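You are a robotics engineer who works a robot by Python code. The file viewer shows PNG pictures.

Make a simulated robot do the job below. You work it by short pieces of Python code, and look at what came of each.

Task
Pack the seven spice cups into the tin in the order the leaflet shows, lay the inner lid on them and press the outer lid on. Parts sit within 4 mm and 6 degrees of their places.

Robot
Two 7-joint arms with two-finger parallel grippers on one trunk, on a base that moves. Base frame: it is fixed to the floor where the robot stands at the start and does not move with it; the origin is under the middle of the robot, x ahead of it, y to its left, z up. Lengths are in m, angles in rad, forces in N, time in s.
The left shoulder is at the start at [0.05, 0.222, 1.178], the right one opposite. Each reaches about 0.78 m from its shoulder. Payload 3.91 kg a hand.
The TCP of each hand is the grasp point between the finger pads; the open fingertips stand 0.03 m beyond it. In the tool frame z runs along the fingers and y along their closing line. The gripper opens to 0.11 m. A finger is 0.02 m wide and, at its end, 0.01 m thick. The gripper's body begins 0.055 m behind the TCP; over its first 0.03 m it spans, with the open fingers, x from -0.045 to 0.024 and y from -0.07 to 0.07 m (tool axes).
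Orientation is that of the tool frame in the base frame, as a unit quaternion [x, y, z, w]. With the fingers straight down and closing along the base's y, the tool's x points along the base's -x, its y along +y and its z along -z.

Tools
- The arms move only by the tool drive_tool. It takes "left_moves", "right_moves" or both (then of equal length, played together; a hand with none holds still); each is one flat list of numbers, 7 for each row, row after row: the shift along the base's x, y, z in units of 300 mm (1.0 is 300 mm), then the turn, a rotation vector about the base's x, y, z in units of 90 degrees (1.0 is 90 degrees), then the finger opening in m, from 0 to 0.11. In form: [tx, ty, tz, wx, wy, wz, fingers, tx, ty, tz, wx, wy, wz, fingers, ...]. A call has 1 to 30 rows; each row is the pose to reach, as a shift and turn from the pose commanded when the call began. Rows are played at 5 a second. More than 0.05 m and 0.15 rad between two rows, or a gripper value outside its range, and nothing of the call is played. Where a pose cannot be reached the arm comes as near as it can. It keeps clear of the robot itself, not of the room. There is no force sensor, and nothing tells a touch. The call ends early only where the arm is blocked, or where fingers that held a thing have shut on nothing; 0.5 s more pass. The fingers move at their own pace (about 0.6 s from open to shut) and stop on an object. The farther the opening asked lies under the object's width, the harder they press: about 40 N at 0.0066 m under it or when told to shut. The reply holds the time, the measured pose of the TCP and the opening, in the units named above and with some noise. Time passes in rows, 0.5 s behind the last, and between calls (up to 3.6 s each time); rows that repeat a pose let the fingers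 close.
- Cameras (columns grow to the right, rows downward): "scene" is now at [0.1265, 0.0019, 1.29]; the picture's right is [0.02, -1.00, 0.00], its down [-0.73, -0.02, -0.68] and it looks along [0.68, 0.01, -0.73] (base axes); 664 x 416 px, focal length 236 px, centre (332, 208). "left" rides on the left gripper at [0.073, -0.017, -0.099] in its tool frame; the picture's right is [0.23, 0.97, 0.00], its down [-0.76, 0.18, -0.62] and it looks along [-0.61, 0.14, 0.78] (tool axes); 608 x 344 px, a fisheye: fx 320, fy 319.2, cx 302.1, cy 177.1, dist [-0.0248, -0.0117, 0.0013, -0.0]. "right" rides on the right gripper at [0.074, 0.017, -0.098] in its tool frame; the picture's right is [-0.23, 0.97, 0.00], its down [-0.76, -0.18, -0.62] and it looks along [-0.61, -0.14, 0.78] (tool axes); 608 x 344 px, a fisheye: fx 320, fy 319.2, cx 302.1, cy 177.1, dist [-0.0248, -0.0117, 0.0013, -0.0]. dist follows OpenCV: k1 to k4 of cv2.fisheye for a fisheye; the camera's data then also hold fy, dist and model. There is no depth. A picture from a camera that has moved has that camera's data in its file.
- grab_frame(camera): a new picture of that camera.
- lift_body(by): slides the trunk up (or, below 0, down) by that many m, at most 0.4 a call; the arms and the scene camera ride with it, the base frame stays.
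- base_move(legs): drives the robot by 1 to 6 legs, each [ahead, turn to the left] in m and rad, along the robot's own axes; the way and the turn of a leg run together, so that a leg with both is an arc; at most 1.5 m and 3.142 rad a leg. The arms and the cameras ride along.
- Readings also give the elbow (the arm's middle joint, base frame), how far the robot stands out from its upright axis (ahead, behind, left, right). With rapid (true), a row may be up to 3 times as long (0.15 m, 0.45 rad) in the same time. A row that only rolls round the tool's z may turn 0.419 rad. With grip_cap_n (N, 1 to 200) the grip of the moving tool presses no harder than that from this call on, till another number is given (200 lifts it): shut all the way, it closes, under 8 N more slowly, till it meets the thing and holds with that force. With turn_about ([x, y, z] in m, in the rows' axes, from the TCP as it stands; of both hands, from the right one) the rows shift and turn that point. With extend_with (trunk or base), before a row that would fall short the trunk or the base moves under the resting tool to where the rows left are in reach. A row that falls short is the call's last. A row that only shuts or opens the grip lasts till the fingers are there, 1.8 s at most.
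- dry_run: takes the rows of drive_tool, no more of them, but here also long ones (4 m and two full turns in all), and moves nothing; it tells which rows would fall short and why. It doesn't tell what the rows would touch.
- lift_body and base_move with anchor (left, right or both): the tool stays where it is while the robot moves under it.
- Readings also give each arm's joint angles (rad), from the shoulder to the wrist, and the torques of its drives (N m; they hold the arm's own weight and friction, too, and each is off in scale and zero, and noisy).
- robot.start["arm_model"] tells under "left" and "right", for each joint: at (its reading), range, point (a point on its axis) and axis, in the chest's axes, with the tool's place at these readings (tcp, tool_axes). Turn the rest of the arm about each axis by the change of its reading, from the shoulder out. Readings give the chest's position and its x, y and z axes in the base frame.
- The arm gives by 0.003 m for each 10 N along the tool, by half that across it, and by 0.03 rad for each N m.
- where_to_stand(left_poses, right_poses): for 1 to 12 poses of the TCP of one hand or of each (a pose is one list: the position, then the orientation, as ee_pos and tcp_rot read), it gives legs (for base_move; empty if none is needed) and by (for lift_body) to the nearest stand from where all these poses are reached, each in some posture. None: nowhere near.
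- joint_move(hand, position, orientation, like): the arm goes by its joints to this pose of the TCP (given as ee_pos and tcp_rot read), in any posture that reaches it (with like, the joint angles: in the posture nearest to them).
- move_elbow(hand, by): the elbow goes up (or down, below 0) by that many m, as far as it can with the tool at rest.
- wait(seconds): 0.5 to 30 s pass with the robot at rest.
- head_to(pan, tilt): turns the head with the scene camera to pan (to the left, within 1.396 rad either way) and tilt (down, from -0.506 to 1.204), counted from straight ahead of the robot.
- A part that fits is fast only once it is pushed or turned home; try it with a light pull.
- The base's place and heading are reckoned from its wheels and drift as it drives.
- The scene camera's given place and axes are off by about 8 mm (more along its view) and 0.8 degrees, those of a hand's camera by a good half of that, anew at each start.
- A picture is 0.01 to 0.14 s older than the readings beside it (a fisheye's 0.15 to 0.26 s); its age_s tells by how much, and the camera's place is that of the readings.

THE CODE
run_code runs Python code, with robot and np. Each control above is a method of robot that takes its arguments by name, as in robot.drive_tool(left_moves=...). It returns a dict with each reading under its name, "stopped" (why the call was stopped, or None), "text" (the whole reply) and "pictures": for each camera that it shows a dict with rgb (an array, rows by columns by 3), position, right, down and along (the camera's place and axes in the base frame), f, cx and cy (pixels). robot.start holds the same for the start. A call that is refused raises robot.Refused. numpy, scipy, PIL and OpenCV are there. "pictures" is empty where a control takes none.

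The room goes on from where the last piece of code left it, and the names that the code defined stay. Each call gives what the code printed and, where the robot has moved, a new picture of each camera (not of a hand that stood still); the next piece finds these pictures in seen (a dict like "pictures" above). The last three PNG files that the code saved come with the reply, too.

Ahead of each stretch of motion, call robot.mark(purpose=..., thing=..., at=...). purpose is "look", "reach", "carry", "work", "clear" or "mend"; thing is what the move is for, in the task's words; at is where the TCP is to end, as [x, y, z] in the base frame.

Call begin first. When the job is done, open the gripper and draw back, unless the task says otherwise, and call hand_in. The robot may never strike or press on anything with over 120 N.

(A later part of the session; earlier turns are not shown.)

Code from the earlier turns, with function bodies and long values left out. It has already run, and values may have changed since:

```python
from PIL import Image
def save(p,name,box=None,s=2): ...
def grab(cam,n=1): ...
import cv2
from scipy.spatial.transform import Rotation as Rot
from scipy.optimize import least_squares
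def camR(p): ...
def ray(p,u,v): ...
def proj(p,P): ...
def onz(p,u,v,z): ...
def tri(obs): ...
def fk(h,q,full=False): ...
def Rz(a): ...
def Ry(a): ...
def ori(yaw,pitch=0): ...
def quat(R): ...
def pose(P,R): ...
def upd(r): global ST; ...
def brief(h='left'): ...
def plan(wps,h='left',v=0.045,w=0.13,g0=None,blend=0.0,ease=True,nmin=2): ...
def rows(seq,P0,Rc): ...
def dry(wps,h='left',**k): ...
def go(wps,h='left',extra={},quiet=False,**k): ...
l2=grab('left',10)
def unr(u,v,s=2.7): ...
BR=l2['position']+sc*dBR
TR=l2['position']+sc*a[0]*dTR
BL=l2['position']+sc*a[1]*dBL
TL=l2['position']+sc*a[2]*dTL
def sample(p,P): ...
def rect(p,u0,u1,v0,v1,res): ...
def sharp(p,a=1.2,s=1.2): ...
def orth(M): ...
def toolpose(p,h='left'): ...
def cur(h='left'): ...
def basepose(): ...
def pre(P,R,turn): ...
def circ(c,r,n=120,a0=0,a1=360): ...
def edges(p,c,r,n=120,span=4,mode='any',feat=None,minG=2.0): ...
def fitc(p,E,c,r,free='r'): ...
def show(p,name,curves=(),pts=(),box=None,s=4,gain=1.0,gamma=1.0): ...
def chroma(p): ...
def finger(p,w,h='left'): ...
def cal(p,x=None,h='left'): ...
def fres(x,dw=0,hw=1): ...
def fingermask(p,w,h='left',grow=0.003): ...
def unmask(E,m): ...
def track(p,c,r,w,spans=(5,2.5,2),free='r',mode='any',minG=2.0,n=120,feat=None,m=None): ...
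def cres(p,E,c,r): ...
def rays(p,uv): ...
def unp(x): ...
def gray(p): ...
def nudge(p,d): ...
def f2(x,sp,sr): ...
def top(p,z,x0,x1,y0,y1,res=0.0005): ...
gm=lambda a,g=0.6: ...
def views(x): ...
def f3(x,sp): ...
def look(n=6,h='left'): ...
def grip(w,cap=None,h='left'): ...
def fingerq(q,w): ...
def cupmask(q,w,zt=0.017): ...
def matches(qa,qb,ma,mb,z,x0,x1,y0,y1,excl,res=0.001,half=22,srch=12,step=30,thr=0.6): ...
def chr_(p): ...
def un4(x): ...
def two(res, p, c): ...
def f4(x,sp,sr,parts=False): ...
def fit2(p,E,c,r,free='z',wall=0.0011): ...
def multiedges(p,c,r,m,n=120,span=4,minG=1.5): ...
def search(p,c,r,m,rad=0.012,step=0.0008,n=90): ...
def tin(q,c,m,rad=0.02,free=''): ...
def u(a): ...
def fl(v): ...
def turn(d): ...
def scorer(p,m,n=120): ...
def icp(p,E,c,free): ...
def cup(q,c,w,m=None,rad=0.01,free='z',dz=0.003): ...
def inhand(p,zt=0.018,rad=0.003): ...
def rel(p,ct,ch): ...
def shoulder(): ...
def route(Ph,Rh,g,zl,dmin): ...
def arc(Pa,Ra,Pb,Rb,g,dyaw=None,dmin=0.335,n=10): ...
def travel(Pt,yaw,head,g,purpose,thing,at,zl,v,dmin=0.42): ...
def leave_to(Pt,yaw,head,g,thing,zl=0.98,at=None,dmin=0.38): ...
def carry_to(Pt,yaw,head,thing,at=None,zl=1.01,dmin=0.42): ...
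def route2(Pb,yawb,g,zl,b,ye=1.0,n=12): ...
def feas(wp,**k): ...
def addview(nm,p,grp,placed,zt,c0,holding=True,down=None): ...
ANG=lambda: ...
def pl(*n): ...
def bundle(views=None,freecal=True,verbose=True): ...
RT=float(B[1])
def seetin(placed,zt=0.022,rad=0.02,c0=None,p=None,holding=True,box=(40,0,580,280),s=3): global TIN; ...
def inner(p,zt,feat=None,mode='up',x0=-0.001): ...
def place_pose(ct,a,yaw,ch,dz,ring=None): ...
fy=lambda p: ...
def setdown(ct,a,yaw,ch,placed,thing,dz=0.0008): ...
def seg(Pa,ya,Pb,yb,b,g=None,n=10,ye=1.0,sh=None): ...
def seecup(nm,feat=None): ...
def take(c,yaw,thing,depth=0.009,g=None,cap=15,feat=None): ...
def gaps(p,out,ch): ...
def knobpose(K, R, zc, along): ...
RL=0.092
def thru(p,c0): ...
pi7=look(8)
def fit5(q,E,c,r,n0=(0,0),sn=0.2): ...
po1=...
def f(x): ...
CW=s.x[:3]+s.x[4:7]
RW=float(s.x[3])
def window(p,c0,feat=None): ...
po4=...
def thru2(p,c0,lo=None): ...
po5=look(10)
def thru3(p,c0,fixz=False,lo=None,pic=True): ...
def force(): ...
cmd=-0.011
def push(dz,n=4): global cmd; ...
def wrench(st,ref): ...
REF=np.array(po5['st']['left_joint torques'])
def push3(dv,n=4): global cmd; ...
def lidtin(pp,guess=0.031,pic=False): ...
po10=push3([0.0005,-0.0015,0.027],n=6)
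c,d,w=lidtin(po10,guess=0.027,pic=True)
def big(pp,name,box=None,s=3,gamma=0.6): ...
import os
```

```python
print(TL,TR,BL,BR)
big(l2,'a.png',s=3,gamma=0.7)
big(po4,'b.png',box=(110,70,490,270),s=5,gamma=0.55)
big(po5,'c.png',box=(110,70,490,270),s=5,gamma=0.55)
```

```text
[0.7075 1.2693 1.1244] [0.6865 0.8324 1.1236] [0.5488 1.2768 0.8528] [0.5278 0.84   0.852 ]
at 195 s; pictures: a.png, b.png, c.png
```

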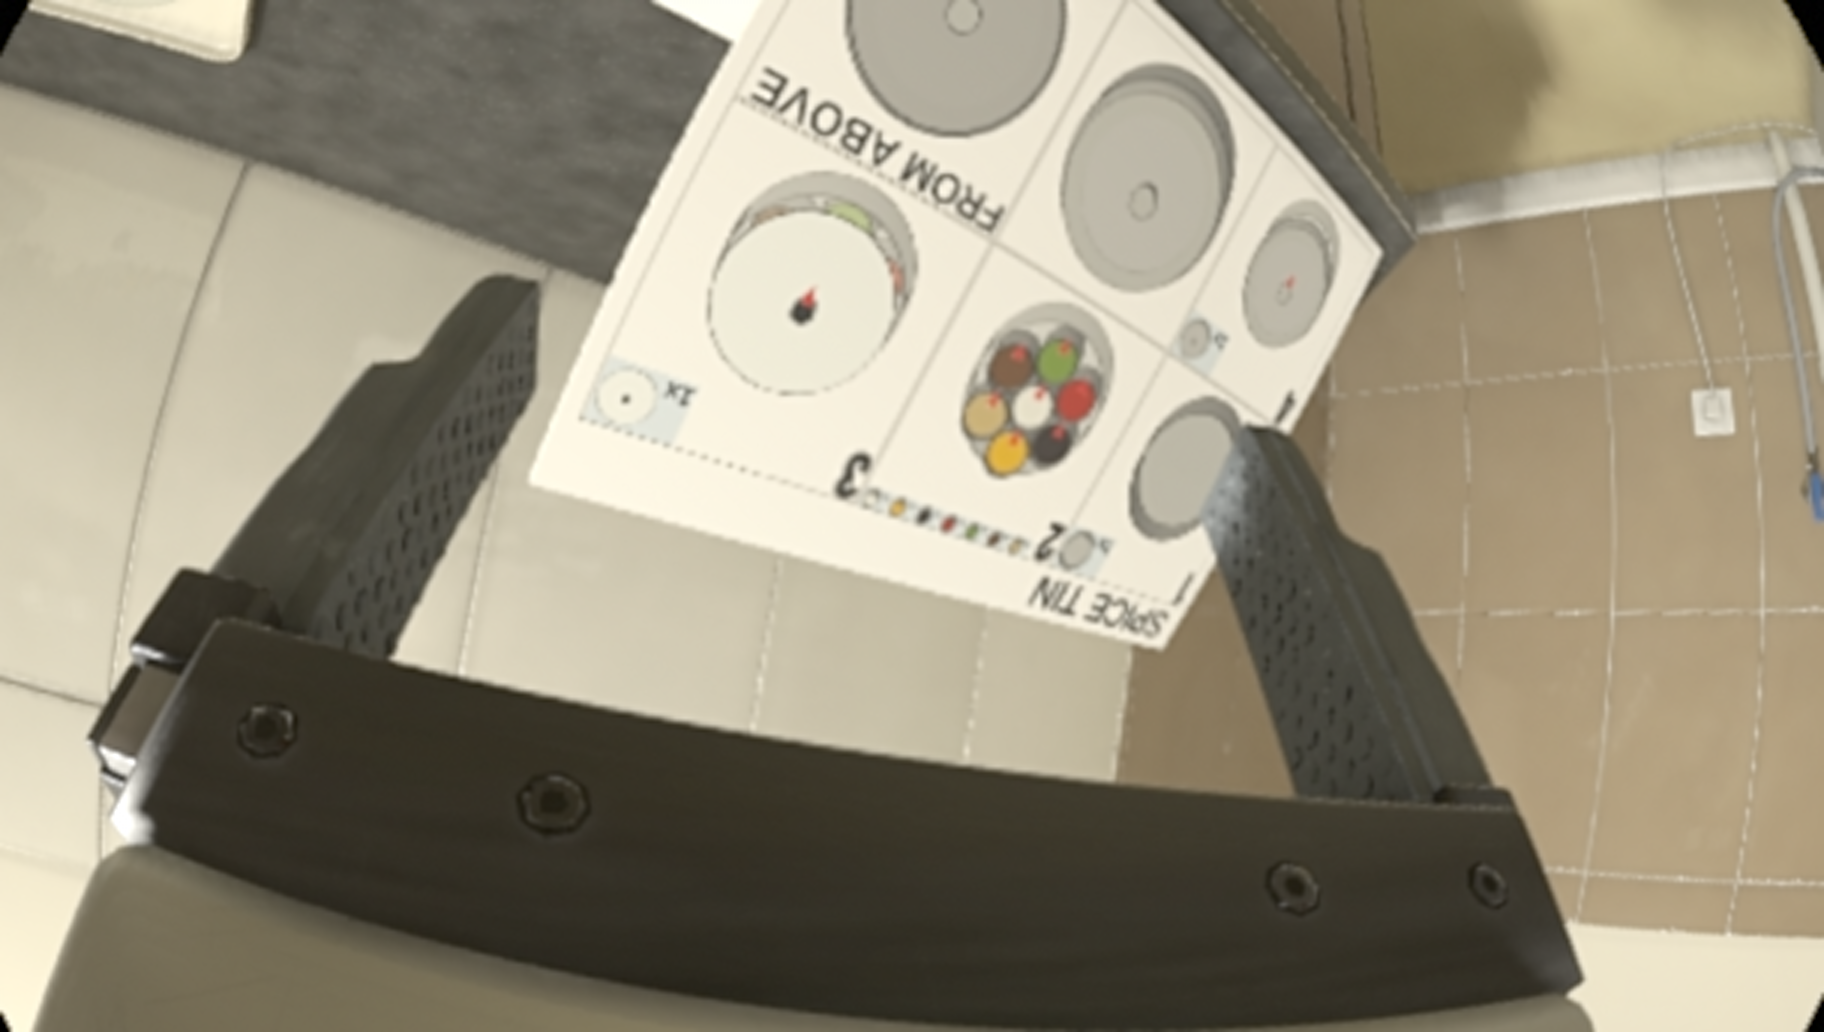

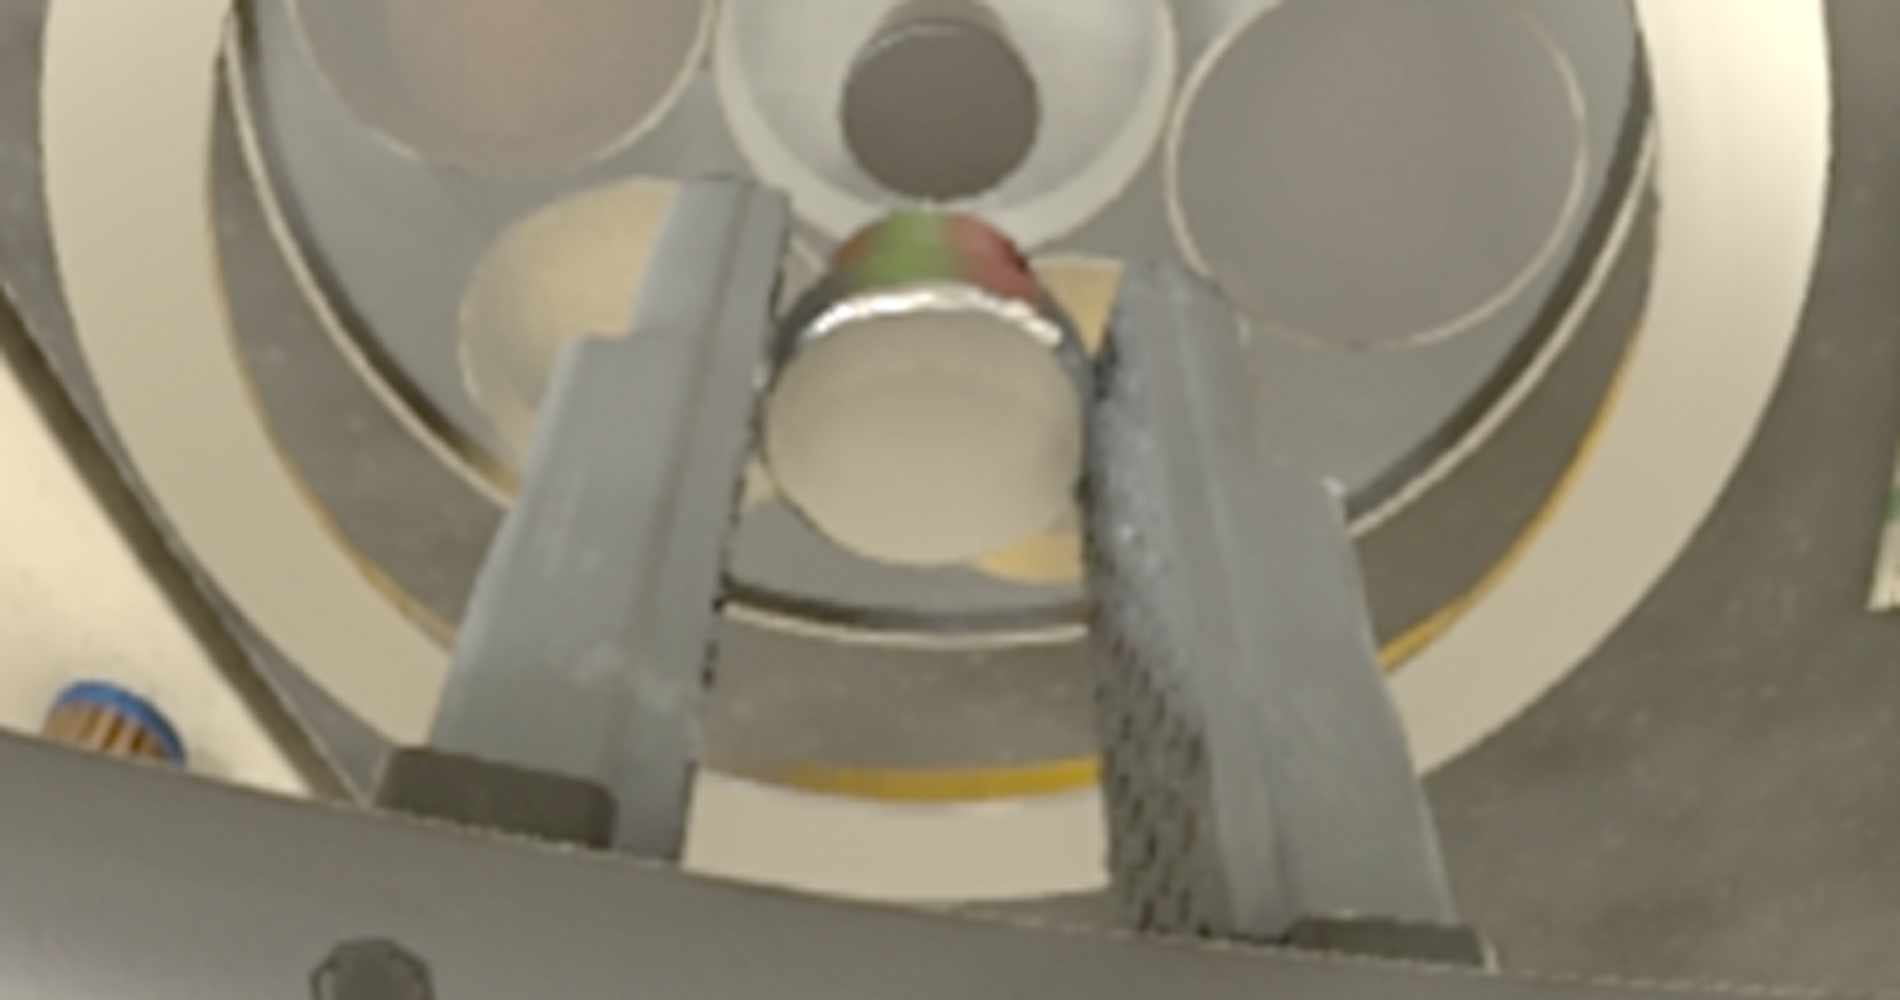

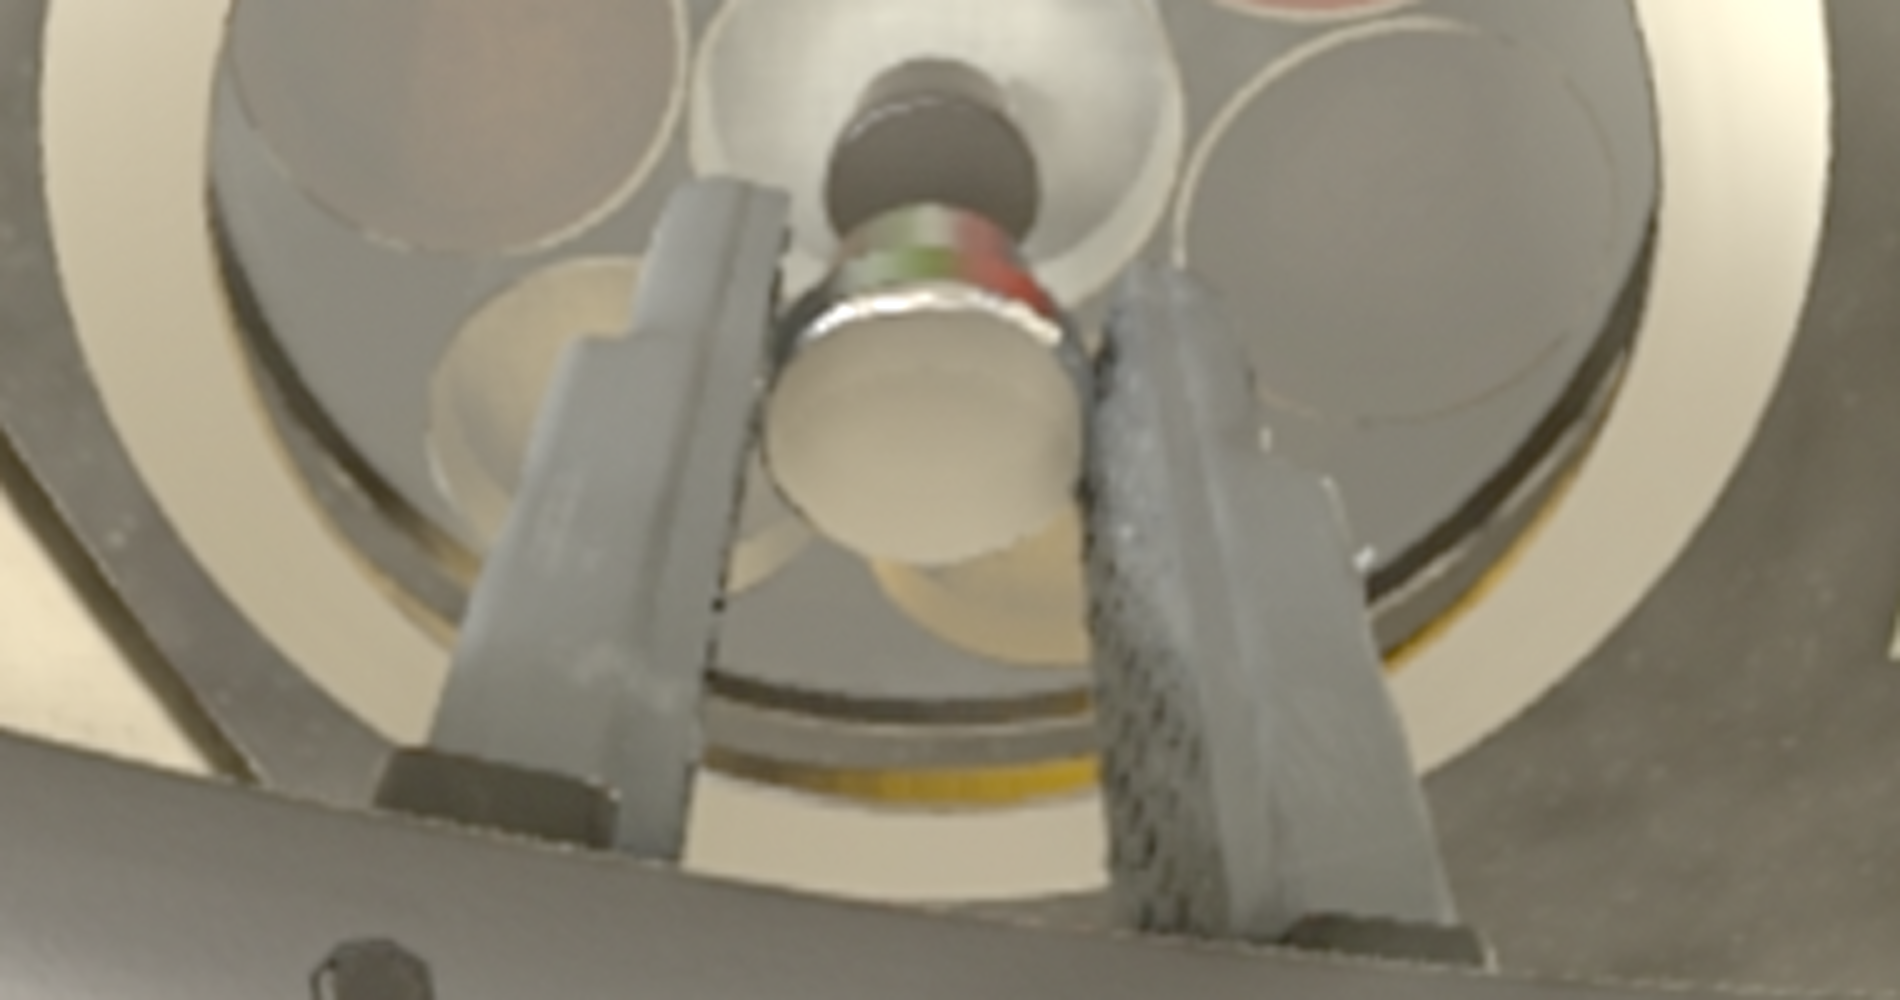

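```python
def fkw(st):
    P_,RT_=fk('left',np.array(st['left_joint angles']));C=np.array(st['chest axes']).T
    return np.array(st['chest position'])+C@P_,C@RT_
res_={}
for nm_,g_ in (('po1',0.100),('po2',0.033),('po3',0.033),('po4',0.033),('po5',0.033),('po6',0.033),('po7',0.033),('po8',0.033),('po9',0.027),('po10',0.027)):
    pp=globals()[nm_];q=cal(pp);P_,R_=q['tool']
    c_=CW.copy() if nm_=='po1' else P_+R_@np.array([-0.001,-0.0008,g_])
    for _ in range(3): w=window(pp,c_);c_=w[0]
    x5,e5=fit5(q,w[1],c_,RW)
    m_=fingermask(q,pp['w'],grow=.003)
    best=None
    for r0__ in (0.092,0.095,0.098,0.101):
        E_=unmask(edges(q,c_,r0__,n=240,span=5,mode='any',minG=3),m_)
        if best is None or E_[:,2].sum()>best[:,2].sum(): best=E_
    n5=np.r_[x5[3:5],1];n5/=np.linalg.norm(n5);D=rays(q,best);o=q['position'];t_=((x5[:3]-o)@n5)/(D@n5);rr_=np.linalg.norm(o+D*t_[:,None]-x5[:3],axis=1)
    print(nm_,'tcp',np.round(P_,4),pp['st']['left_ee_pos'],np.round(fkw(pp['st'])[0],4),'win',np.round(x5,4),round(e5,2),'rel cam',np.round(x5[:3]-o,4),'tool',np.round(R_.T@(x5[:3]-P_),4),np.round(R_.T@n5,3),'Rout',np.round(np.percentile(rr_,[25,50,75]),4))
```

```text
po1 tcp [0.7593 0.2441 0.9954] [0.7599, 0.2437, 0.9955] [0.7592 0.2442 0.9958] win [0.7827 0.2408 0.8959 0.0146 0.0018] 0.21 rel cam [ 0.0984  0.0107 -0.1985] tool [-0.0234 -0.0028  0.0995] [-0.015 -0.002 -1.   ] Rout [0.0925 0.0927 0.0932]
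po2 tcp [0.7819 0.2419 0.929 ] [0.7822, 0.2401, 0.9281] [0.7809 0.2401 0.9295] win [ 0.7833  0.2418  0.8944  0.005  -0.0031] 0.24 rel cam [ 0.0763  0.0156 -0.1335] tool [-0.0014 -0.0002  0.0346] [-0.005  0.002 -1.   ] Rout [0.0926 0.0926 0.0928]
po3 tcp [0.7815 0.2423 0.9299] [0.7821, 0.2404, 0.928] [0.7812 0.2403 0.9297] win [ 0.783   0.2415  0.8954  0.0042 -0.0046] 0.19 rel cam [ 0.0766  0.0151 -0.1333] tool [-0.0015 -0.001   0.0345] [-0.007  0.003 -1.   ] Rout [0.0925 0.0926 0.0928]
po4 tcp [ 0.644  -0.3887  1.0012] [0.6449, -0.3886, 0.9993] [ 0.6432 -0.3888  1.0014] win [ 0.6446 -0.3903  0.9674  0.022   0.0124] 0.39 rel cam [ 0.0707 -0.0316 -0.1328] tool [-0.0013 -0.0008  0.0338] [-0.013  0.015 -1.   ] Rout [0.0922 0.0923 0.0925]
po5 tcp [ 0.6425 -0.3887  0.9827] [0.6418, -0.3894, 0.9832] [ 0.6416 -0.3888  0.9839] win [ 0.6432 -0.3899  0.9499  0.0079 -0.0028] 0.26 rel cam [ 0.0711 -0.0302 -0.132 ] tool [-0.0014 -0.0008  0.0328] [-0.004  0.01  -1.   ] Rout [0.0914 0.0917 0.092 ]
po6 tcp [ 0.6422 -0.3888  0.9731] [0.6425, -0.3878, 0.9731] [ 0.6419 -0.3888  0.9734] win [ 0.6431 -0.39    0.9404  0.0269 -0.0076] 0.15 rel cam [ 0.0712 -0.0303 -0.1319] tool [-0.0016 -0.0007  0.0326] [-0.022  0.015 -1.   ] Rout [0.0914 0.0916 0.0918]
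po7 tcp [ 0.6415 -0.3888  0.9689] [0.6416, -0.3879, 0.9693] [ 0.6428 -0.3886  0.9705] win [ 0.6425 -0.3901  0.9364  0.0103  0.0012] 0.15 rel cam [ 0.0715 -0.0305 -0.1316] tool [-0.0016 -0.0007  0.0325] [-0.006  0.014 -1.   ] Rout [0.0912 0.0915 0.0919]
po8 tcp [ 0.6419 -0.3889  0.9698] [0.6408, -0.3879, 0.9675] [ 0.6413 -0.3885  0.9687] win [ 0.6431 -0.3903  0.9373  0.0088  0.0006] 0.14 rel cam [ 0.0722 -0.031  -0.131 ] tool [-0.0015 -0.0007  0.0325] [-0.013  0.012 -1.   ] Rout [0.0912 0.0915 0.0918]
po9 tcp [ 0.6413 -0.3878  0.9633] [0.6412, -0.3872, 0.9628] [ 0.642  -0.389   0.9626] win [ 0.6416 -0.3887  0.9367  0.0085  0.0005] 0.21 rel cam [ 0.0717 -0.0314 -0.1247] tool [-0.0005 -0.0005  0.0267] [-0.02   0.005 -1.   ] Rout [0.0912 0.0915 0.0918]
po10 tcp [ 0.6422 -0.3879  0.9679] [0.6425, -0.3894, 0.9674] [ 0.6424 -0.388   0.9664] win [ 0.6424 -0.3886  0.9412  0.0023 -0.0019] 0.21 rel cam [ 0.0705 -0.0297 -0.1259] tool [-0.0007 -0.0006  0.0267] [ 0.002  0.007 -1.   ] Rout [0.0912 0.0915 0.0919]
at 195 s; pictures: none, as the robot has not moved
```

```python
robot.mark(purpose="mend",thing="outer lid",at=[0.6415,-0.3884,0.992])
po11=push3([-0.0007,0.0002,0.025],n=4)
c,d,w=lidtin(po11,guess=0.027,pic=False) if False else (None,None,None)
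def lidtin(pp,guess=0.027,pic=False,t0=None):
    q=cal(pp);P_,R_=q['tool'];c_=P_+R_@np.array([-0.001,-0.0008,guess])
    for _ in range(3): w=window(pp,c_);c_=w[0]
    lo_=R_.T@(c_-P_);x5,e5=fit5(q,w[1],c_,RW);print('in hand',np.round(lo_,4),'err',w[2],'tilt',np.round(x5[3:],3))
    c,d=thru3(pp,[0.6435,-0.390,0.9135] if t0 is None else t0,lo=lo_,pic=False)
    c,d=thru3(pp,c,lo=lo_,pic=pic)
    return c,d,w
c,d,w=lidtin(po11,pic=True)
```

```text
t 196.7 stop None left [ 0.6419 -0.3885  0.9922] ypr [-34.22   0.18   0.38] w 0.0285 q [1.236, 0.471, -0.998, 0.89, 1.077, -1.696, 0.784] tau [17.1, 0.66, 4.75, 2.15, 0.05, 0.08, -0.02] elb [0.5681, -0.1109, 1.1571] base [0.1228, -0.0014, -1.072] chest [0.1197, 0.0004, 1.2368]
F3 [-0.6 -1.7 -0.5] res [ 0.07 -0.26  0.13 -0.43 -0.22 -0.25 -0.03] F6 [ 1.7 -6.  -0.5] [1.01 0.43 0.01] fk [ 0.6398 -0.3887  0.9914] lever z [ 0.539  0.017  0.201  0.137 -0.    -0.002 -0.   ]
moved 9.5 cmd 8.0
in hand [-0.0006 -0.0006  0.0269] err 0.3 tilt [-0.005  0.001]
tin [ 0.6441 -0.3902  0.9148] lid-tin [-0.002   0.0011  0.0505] [('brown', 79, 0.34), ('red', 60, 0.58), ('black', 85, 0.39), ('green', 51, 0.37), ('ilid', 78, 0.19), ('knob', 32, 0.29)]
tin [ 0.6441 -0.3902  0.9148] lid-tin [-0.002   0.0011  0.0505] [('brown', 79, 0.34), ('red', 60, 0.58), ('black', 85, 0.39), ('green', 51, 0.37), ('ilid', 78, 0.19), ('knob', 32, 0.29)]
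at 197 s; pictures: scene, left, a.png
```

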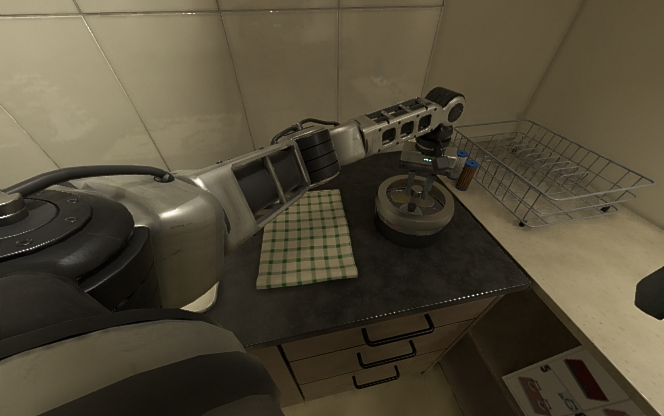

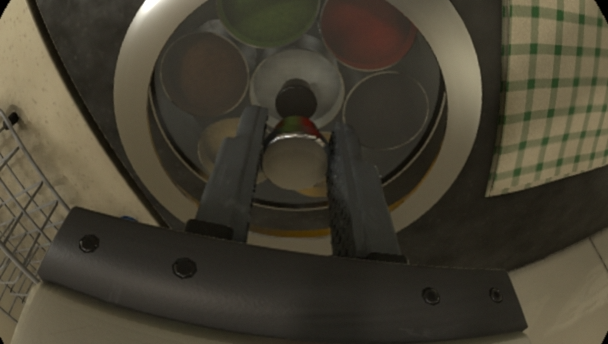

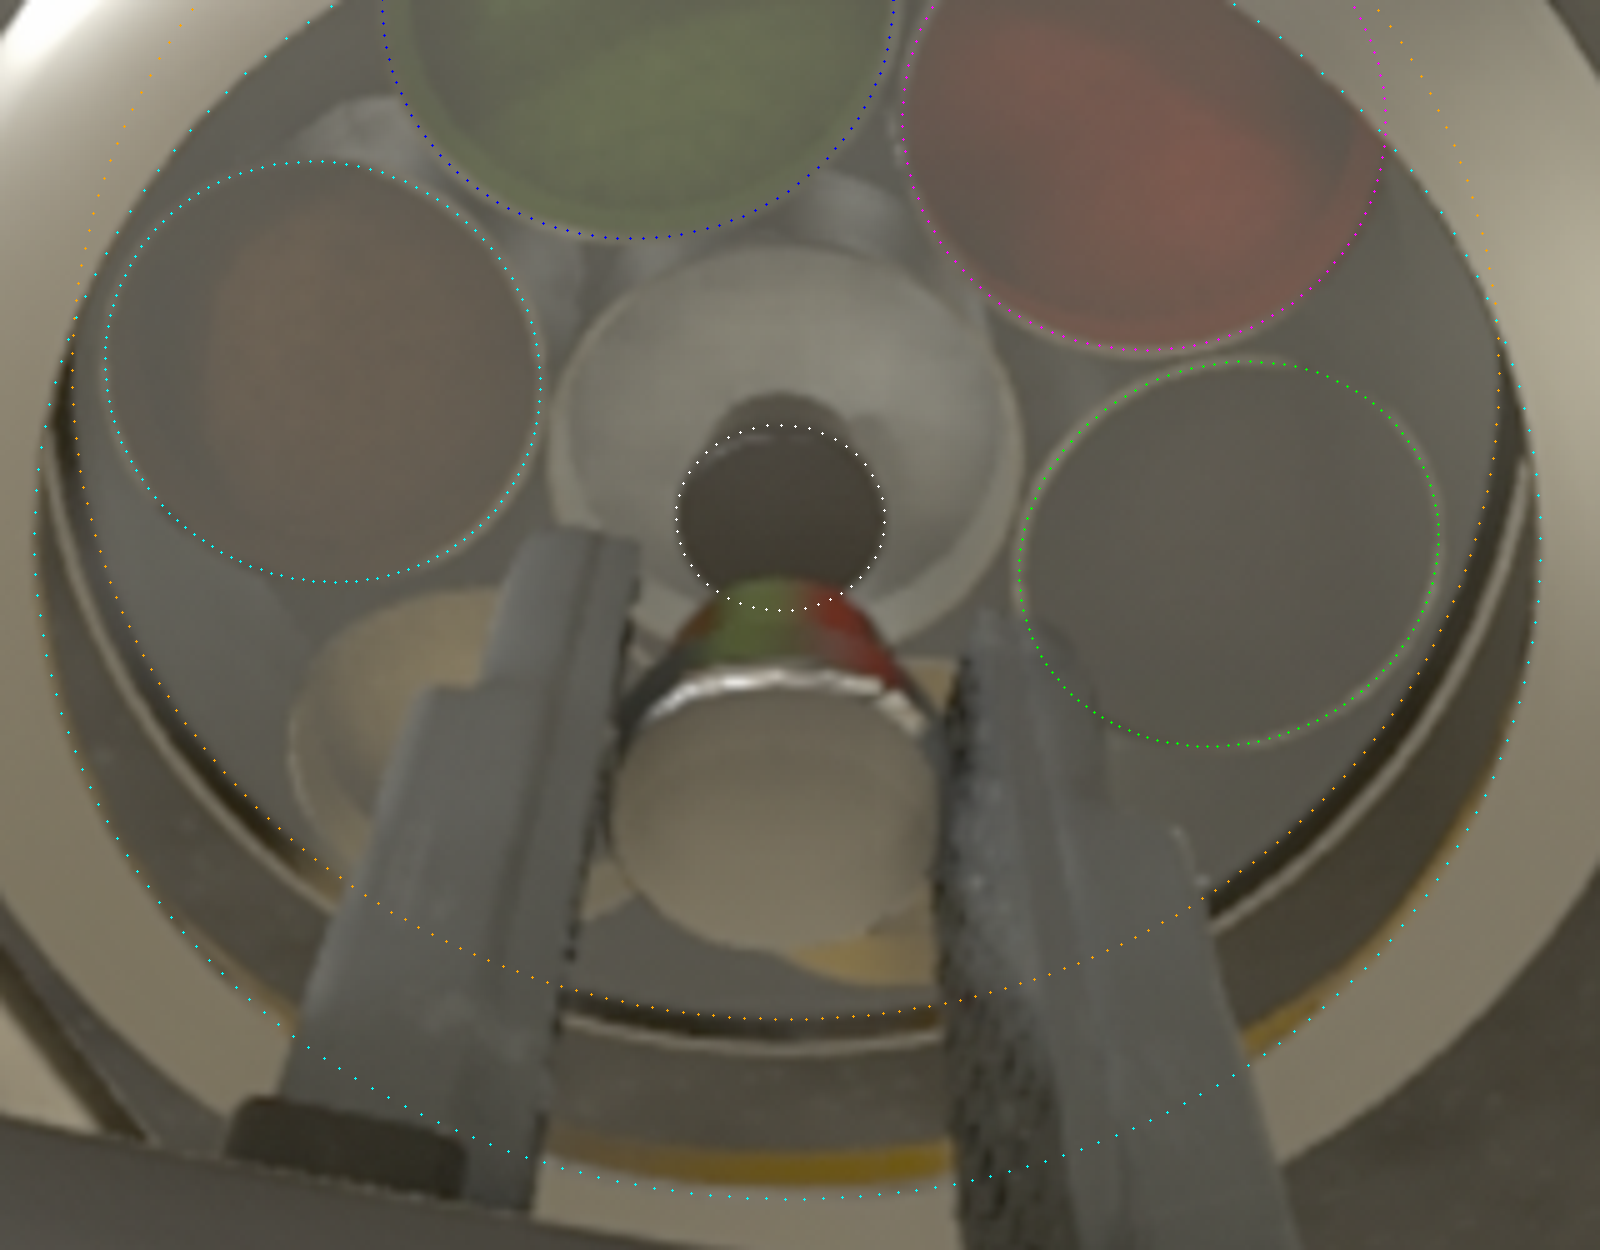

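```python
def rimfit(pp,c0,lo_):
    q=cal(pp);P,R=q['tool'];m=np.ones((344,608),np.uint8);cv2.fillPoly(m,[proj(q,P+circ(lo_,RW-0.002,200)@R.T).astype(np.int32)],0);m|=fingermask(q,pp['w'],grow=.002)
    out=[]
    for r_,dz,md in ((RT,0,'ridge'),(RL,-.0045,'down')):
        c_,_,E=track(q,np.array(c0)+[0,0,dz],r_,pp['w'],spans=(3,2,1.5),free='z',mode=md,minG=1.0,n=300,m=m);out.append(c_)
        print(md,np.round(c_,4),len(E),round(float(np.std(cres(q,E,c_,r_))),2))
    return out
rimfit(po11,c,np.array([-0.0006,-0.0006,0.0269]));print(c,w[0]);o=cal(po11)['position'];print('lid scaled',o+1.03*(w[0]-o))
c4,d4,w4=lidtin(po4,0.033);rimfit(po4,c4,np.array([-0.0013,-0.0008,0.033]))
sN=grab('scene',16);big(sN,'a.png',box=(360,160,465,255),s=12,gamma=0.55)
rN=grab('right',12);big(rN,'b.png',box=(420,70,580,210),s=8,gamma=0.55)
```

```text
ridge [ 0.6446 -0.3906  0.913 ] 89 0.25
down [ 0.6439 -0.3906  0.9103] 103 0.2
[ 0.6441 -0.3902  0.9148] [ 0.6421 -0.3892  0.9653]
lid scaled [ 0.6442 -0.39    0.9615]
in hand [-0.0009 -0.0013  0.0344] err 0.54 tilt [0.022 0.012]
tin [ 0.6431 -0.3895  0.9146] lid-tin [ 0.0008 -0.0011  0.0522] [('brown', 89, 0.55), ('red', 50, 0.44), ('black', 91, 0.36), ('green', 45, 0.39), ('ilid', 73, 0.19), ('knob', 39, 0.35)]
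tin [ 0.6431 -0.3895  0.9146] lid-tin [ 0.0008 -0.0011  0.0522] [('brown', 89, 0.56), ('red', 50, 0.45), ('black', 91, 0.37), ('green', 45, 0.34), ('ilid', 73, 0.19), ('knob', 39, 0.35)]
ridge [ 0.6435 -0.3898  0.9127] 86 0.23
down [ 0.6428 -0.3898  0.9101] 97 0.2
at 197 s; pictures: a.png, b.png
```

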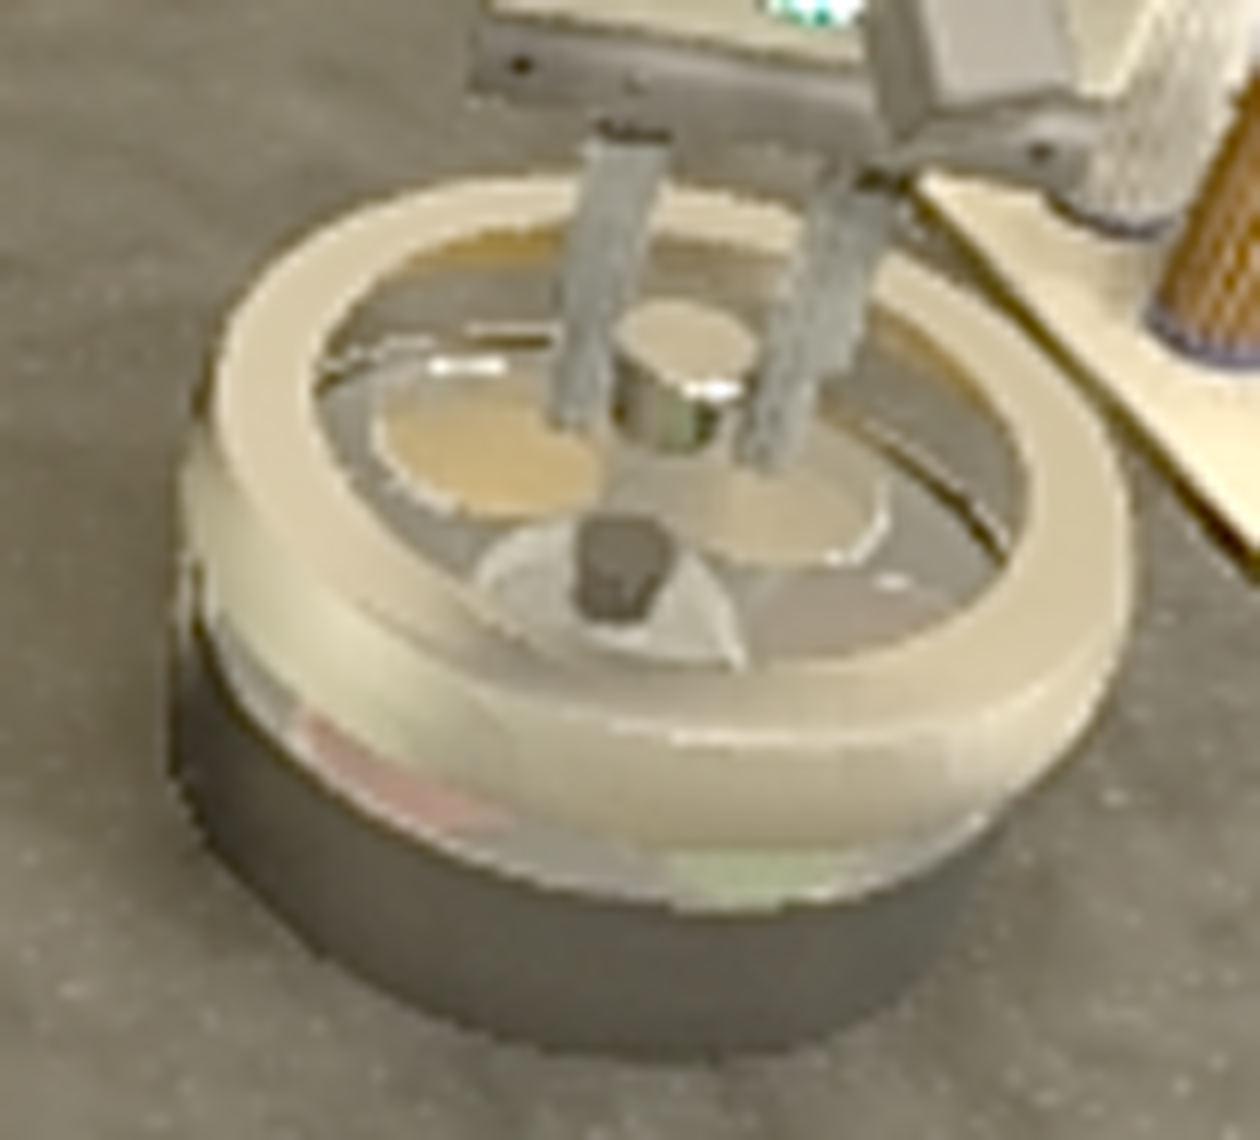

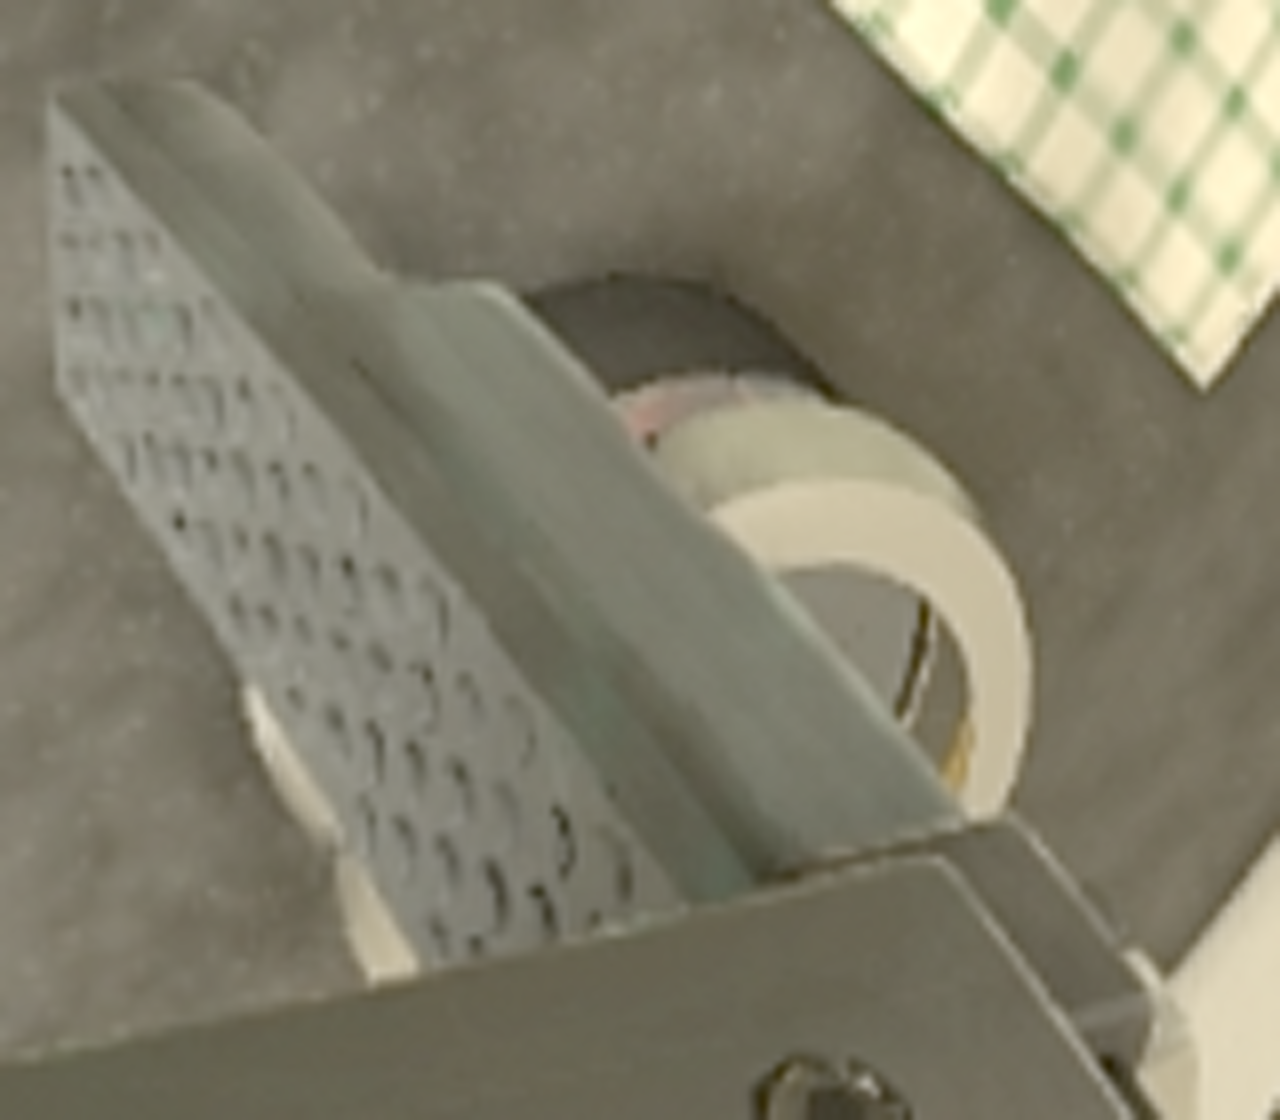

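```python
sN=grab('scene',40);q11=cal(po11);o=q11['position'];w11=lidtin(po11)[2][0];T11=np.array([0.6443,-0.3904,0.9140])
def camadj(p,x):
    q=dict(p);Rm=Rot.from_rotvec(x[:3]).as_matrix()
    for k_ in ('right','down','along'): q[k_]=Rm@np.array(p[k_])
    q['position']=np.array(p['position'])+x[3:6];return q
# hand-picked points in the 12x crop
def U(a): return np.array(a,float)/12+[360,160]
pts_={'top':U([[215,400],[260,290],[400,200],[520,176],[1000,310],[1100,420],[1132,540],[1090,650],[940,725],[760,742],[300,560]]),
 'win':U([[312,380],[370,280],[520,230],[950,345],[1030,480],[990,590],[800,660],[600,655],[420,570]]),
 'rim':U([[720,910],[540,890],[380,820],[260,720],[900,875]]),
 'bot':U([[700,1062],[500,1040],[330,960],[200,830],[880,1010]])}
def model(x):
    s_=x[6];L=o+s_*(w11-o)
    return {'top':(L,0.0915*s_),'win':(L,RW*s_),'rim':(T11,0.0963),'bot':(T11-[0,0,x[7]],0.0963),'skirt':(L-[0,0,x[8]],0.0915*s_+x[9])}
def fres_(x,PT):
    q=camadj(sN,x);M_=model(x)
    return np.concatenate([cres(q,E,*M_[k_]) for k_,E in PT.items()]+[x[:3]/0.014*0.3,x[3:6]/0.008*0.3,[(x[8]-0.03)/0.05,x[9]/0.01*.3]])
x_=least_squares(fres_,np.r_[np.zeros(6),1.03,0.053,0.03,0],args=(pts_,),x_scale=1e-2).x;print(np.round(x_,4))
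for sp in (2,1.5,1.2):
    q=camadj(sN,x_);M_=model(x_);PT={}
    az=np.degrees(np.arctan2(*(q['position']-T11)[[1,0]]))%360
    for k_,(c_,r_) in M_.items():
        E=edges(q,c_,r_,n=120,span=sp,mode='any',minG=2.5);da=abs((E[:,3]-az+180)%360-180)
        keep={'top':(da>75)&(da<150),'win':da<120,'rim':da<50,'bot':da<70,'skirt':da<50}[k_];PT[k_]=E[keep]
    s=least_squares(fres_,x_,args=(PT,),x_scale=1e-2,loss='soft_l1',f_scale=.3);x_=s.x;print(np.round(x_,4),{k_:(len(E),round(float(np.std(cres(camadj(sN,x_),E,*model(x_)[k_]))),2),round(float(np.mean(cres(camadj(sN,x_),E,*model(x_)[k_]))),2)) for k_,E in PT.items()})
show(camadj(sN,x_),'a.png',[circ(c_,r_,150) for c_,r_ in model(x_).values()],list(PT.values()),box=(360,160,465,255),s=12,gamma=0.55)
print('lid-tin',model(x_)['top'][0]-T11,sN['position'])
```

```text
in hand [-0.0006 -0.0006  0.0269] err 0.3 tilt [-0.005  0.001]
tin [ 0.6441 -0.3902  0.9148] lid-tin [-0.002   0.0011  0.0505] [('brown', 79, 0.34), ('red', 60, 0.58), ('black', 85, 0.39), ('green', 51, 0.37), ('ilid', 78, 0.19), ('knob', 32, 0.29)]
tin [ 0.6441 -0.3902  0.9148] lid-tin [-0.002   0.0011  0.0505] [('brown', 79, 0.34), ('red', 60, 0.58), ('black', 85, 0.39), ('green', 51, 0.37), ('ilid', 78, 0.19), ('knob', 32, 0.29)]
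[ 0.0168 -0.0111  0.0111  0.0186 -0.0059  0.0018  1.0312  0.0499  0.03    0.    ]
[ 0.0099 -0.0091  0.0048  0.0214 -0.0008 -0.      1.0199  0.0513  0.027   0.0063] {'top': (45, 0.65, 0.37), 'win': (78, 0.71, 0.03), 'rim': (33, 0.29, -0.01), 'bot': (46, 0.28, -0.05), 'skirt': (31, 0.96, -0.4)}
[ 0.0049 -0.0111  0.0067  0.0203  0.0001 -0.0027  1.0189  0.0509  0.0303  0.0042] {'top': (44, 0.25, 0.17), 'win': (73, 0.4, -0.07), 'rim': (33, 0.3, -0.01), 'bot': (45, 0.27, -0.04), 'skirt': (27, 0.69, -0.19)}
[ 0.0032 -0.0118  0.0075  0.0198  0.0005 -0.0035  1.0188  0.0508  0.0308  0.0039] {'top': (47, 0.23, 0.14), 'win': (73, 0.3, -0.09), 'rim': (33, 0.29, -0.0), 'bot': (46, 0.28, -0.04), 'skirt': (25, 0.34, -0.03)}
lid-tin [-0.0009  0.0007  0.0489] [ 0.2262 -0.0596  1.3549]
at 197 s; pictures: a.png
```

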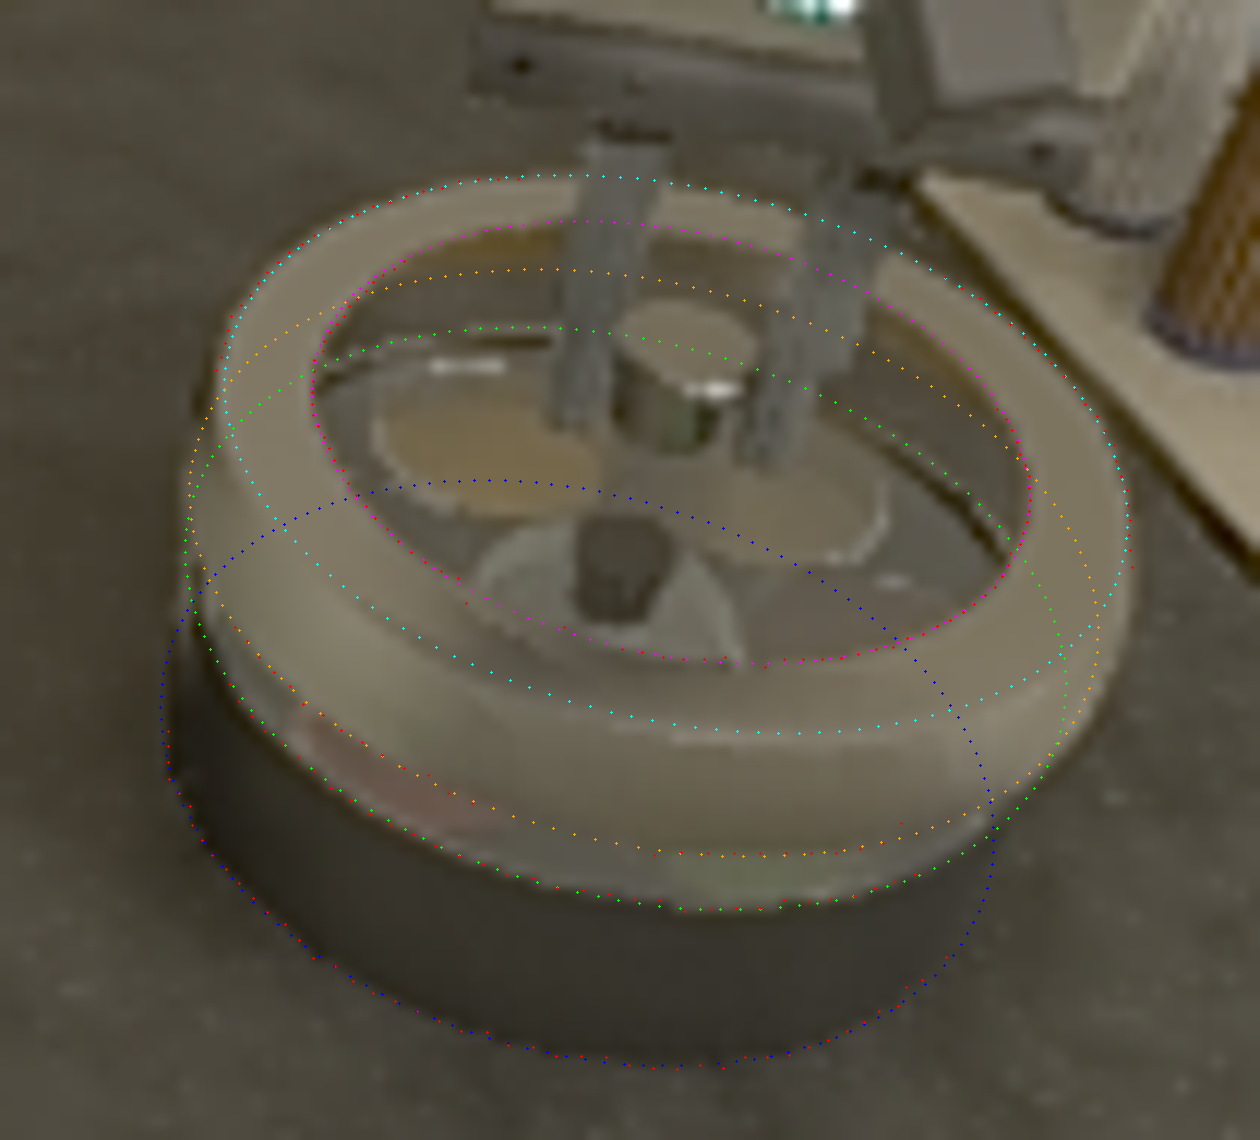

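```python
robot.mark(purpose="work",thing="outer lid",at=[0.642,-0.3887,0.963])
def pushpath(pts,rep=True):
    global cmd
    rows_=[]
    for dv in pts: rows_+=[*map(float,np.array(dv)/0.3),0,0,0,0.0]
    r=upd(robot.drive_tool(left_moves=rows_));cmd+=pts[-1][2]
    if r['stopped']: print(r['text'])
    p=look(8);brief();wrench(p['st'],REF);print('cmd %.1f'%(cmd*1e3));return p
LAT=np.array([-0.04,0.11,0])
a_=np.array([0.0004,-0.0004,0])
path=[a_*0.5+[0,0,-0.005],a_+[0,0,-0.011],a_+[0,0,-0.016],a_+[0,0,-0.020],a_+[0,0,-0.0235],a_+[0,0,-0.0265],a_+[0,0,-0.0295]]
path+=[a_+[0,0,-0.0286-d_]+LAT*d_ for d_ in (0.004,0.008,0.012,0.016,0.020)]
po12=pushpath(path);c,d,w=lidtin(po12,pic=True)
```

```text
t 199.8 stop None left [ 0.6426 -0.3879  0.9622] ypr [-34.23  -0.73   0.01] w 0.0285 q [1.187, 0.457, -0.997, 0.853, 1.047, -1.618, 0.764] tau [1.43, -0.31, -1.5, -1.68, 0.51, 0.6, -0.02] elb [0.5651, -0.1137, 1.146] base [0.1228, -0.0014, -1.072] chest [0.1188, 0.0037, 1.2362]
F3 [ -0.4  -3.5 -30.6] res [ 0.23 -0.09 -0.49 -0.2   0.14 -0.02 -0.03] F6 [  1.2  -6.4 -30.8] [ 0.7   0.2  -0.09] fk [ 0.643  -0.3874  0.9614] lever z [ 0.542  0.02   0.194  0.144 -0.001  0.001  0.   ]
cmd -40.6
in hand [-0.0003 -0.0007  0.0267] err 0.25 tilt [0.007 0.002]
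tin [ 0.6445 -0.3896  0.9137] lid-tin [-0.0018  0.0008  0.0218] [('brown', 60, 0.44), ('red', 54, 0.6), ('black', 52, 0.52), ('green', 55, 0.26), ('ilid', 20, 0.3), ('knob', 19, 0.81)]
tin [ 0.6445 -0.3897  0.9137] lid-tin [-0.0018  0.0008  0.0218] [('brown', 60, 0.43), ('red', 53, 0.61), ('black', 52, 0.51), ('green', 55, 0.25), ('ilid', 20, 0.27), ('knob', 18, 0.78)]
at 200 s; pictures: scene, left, a.png
```

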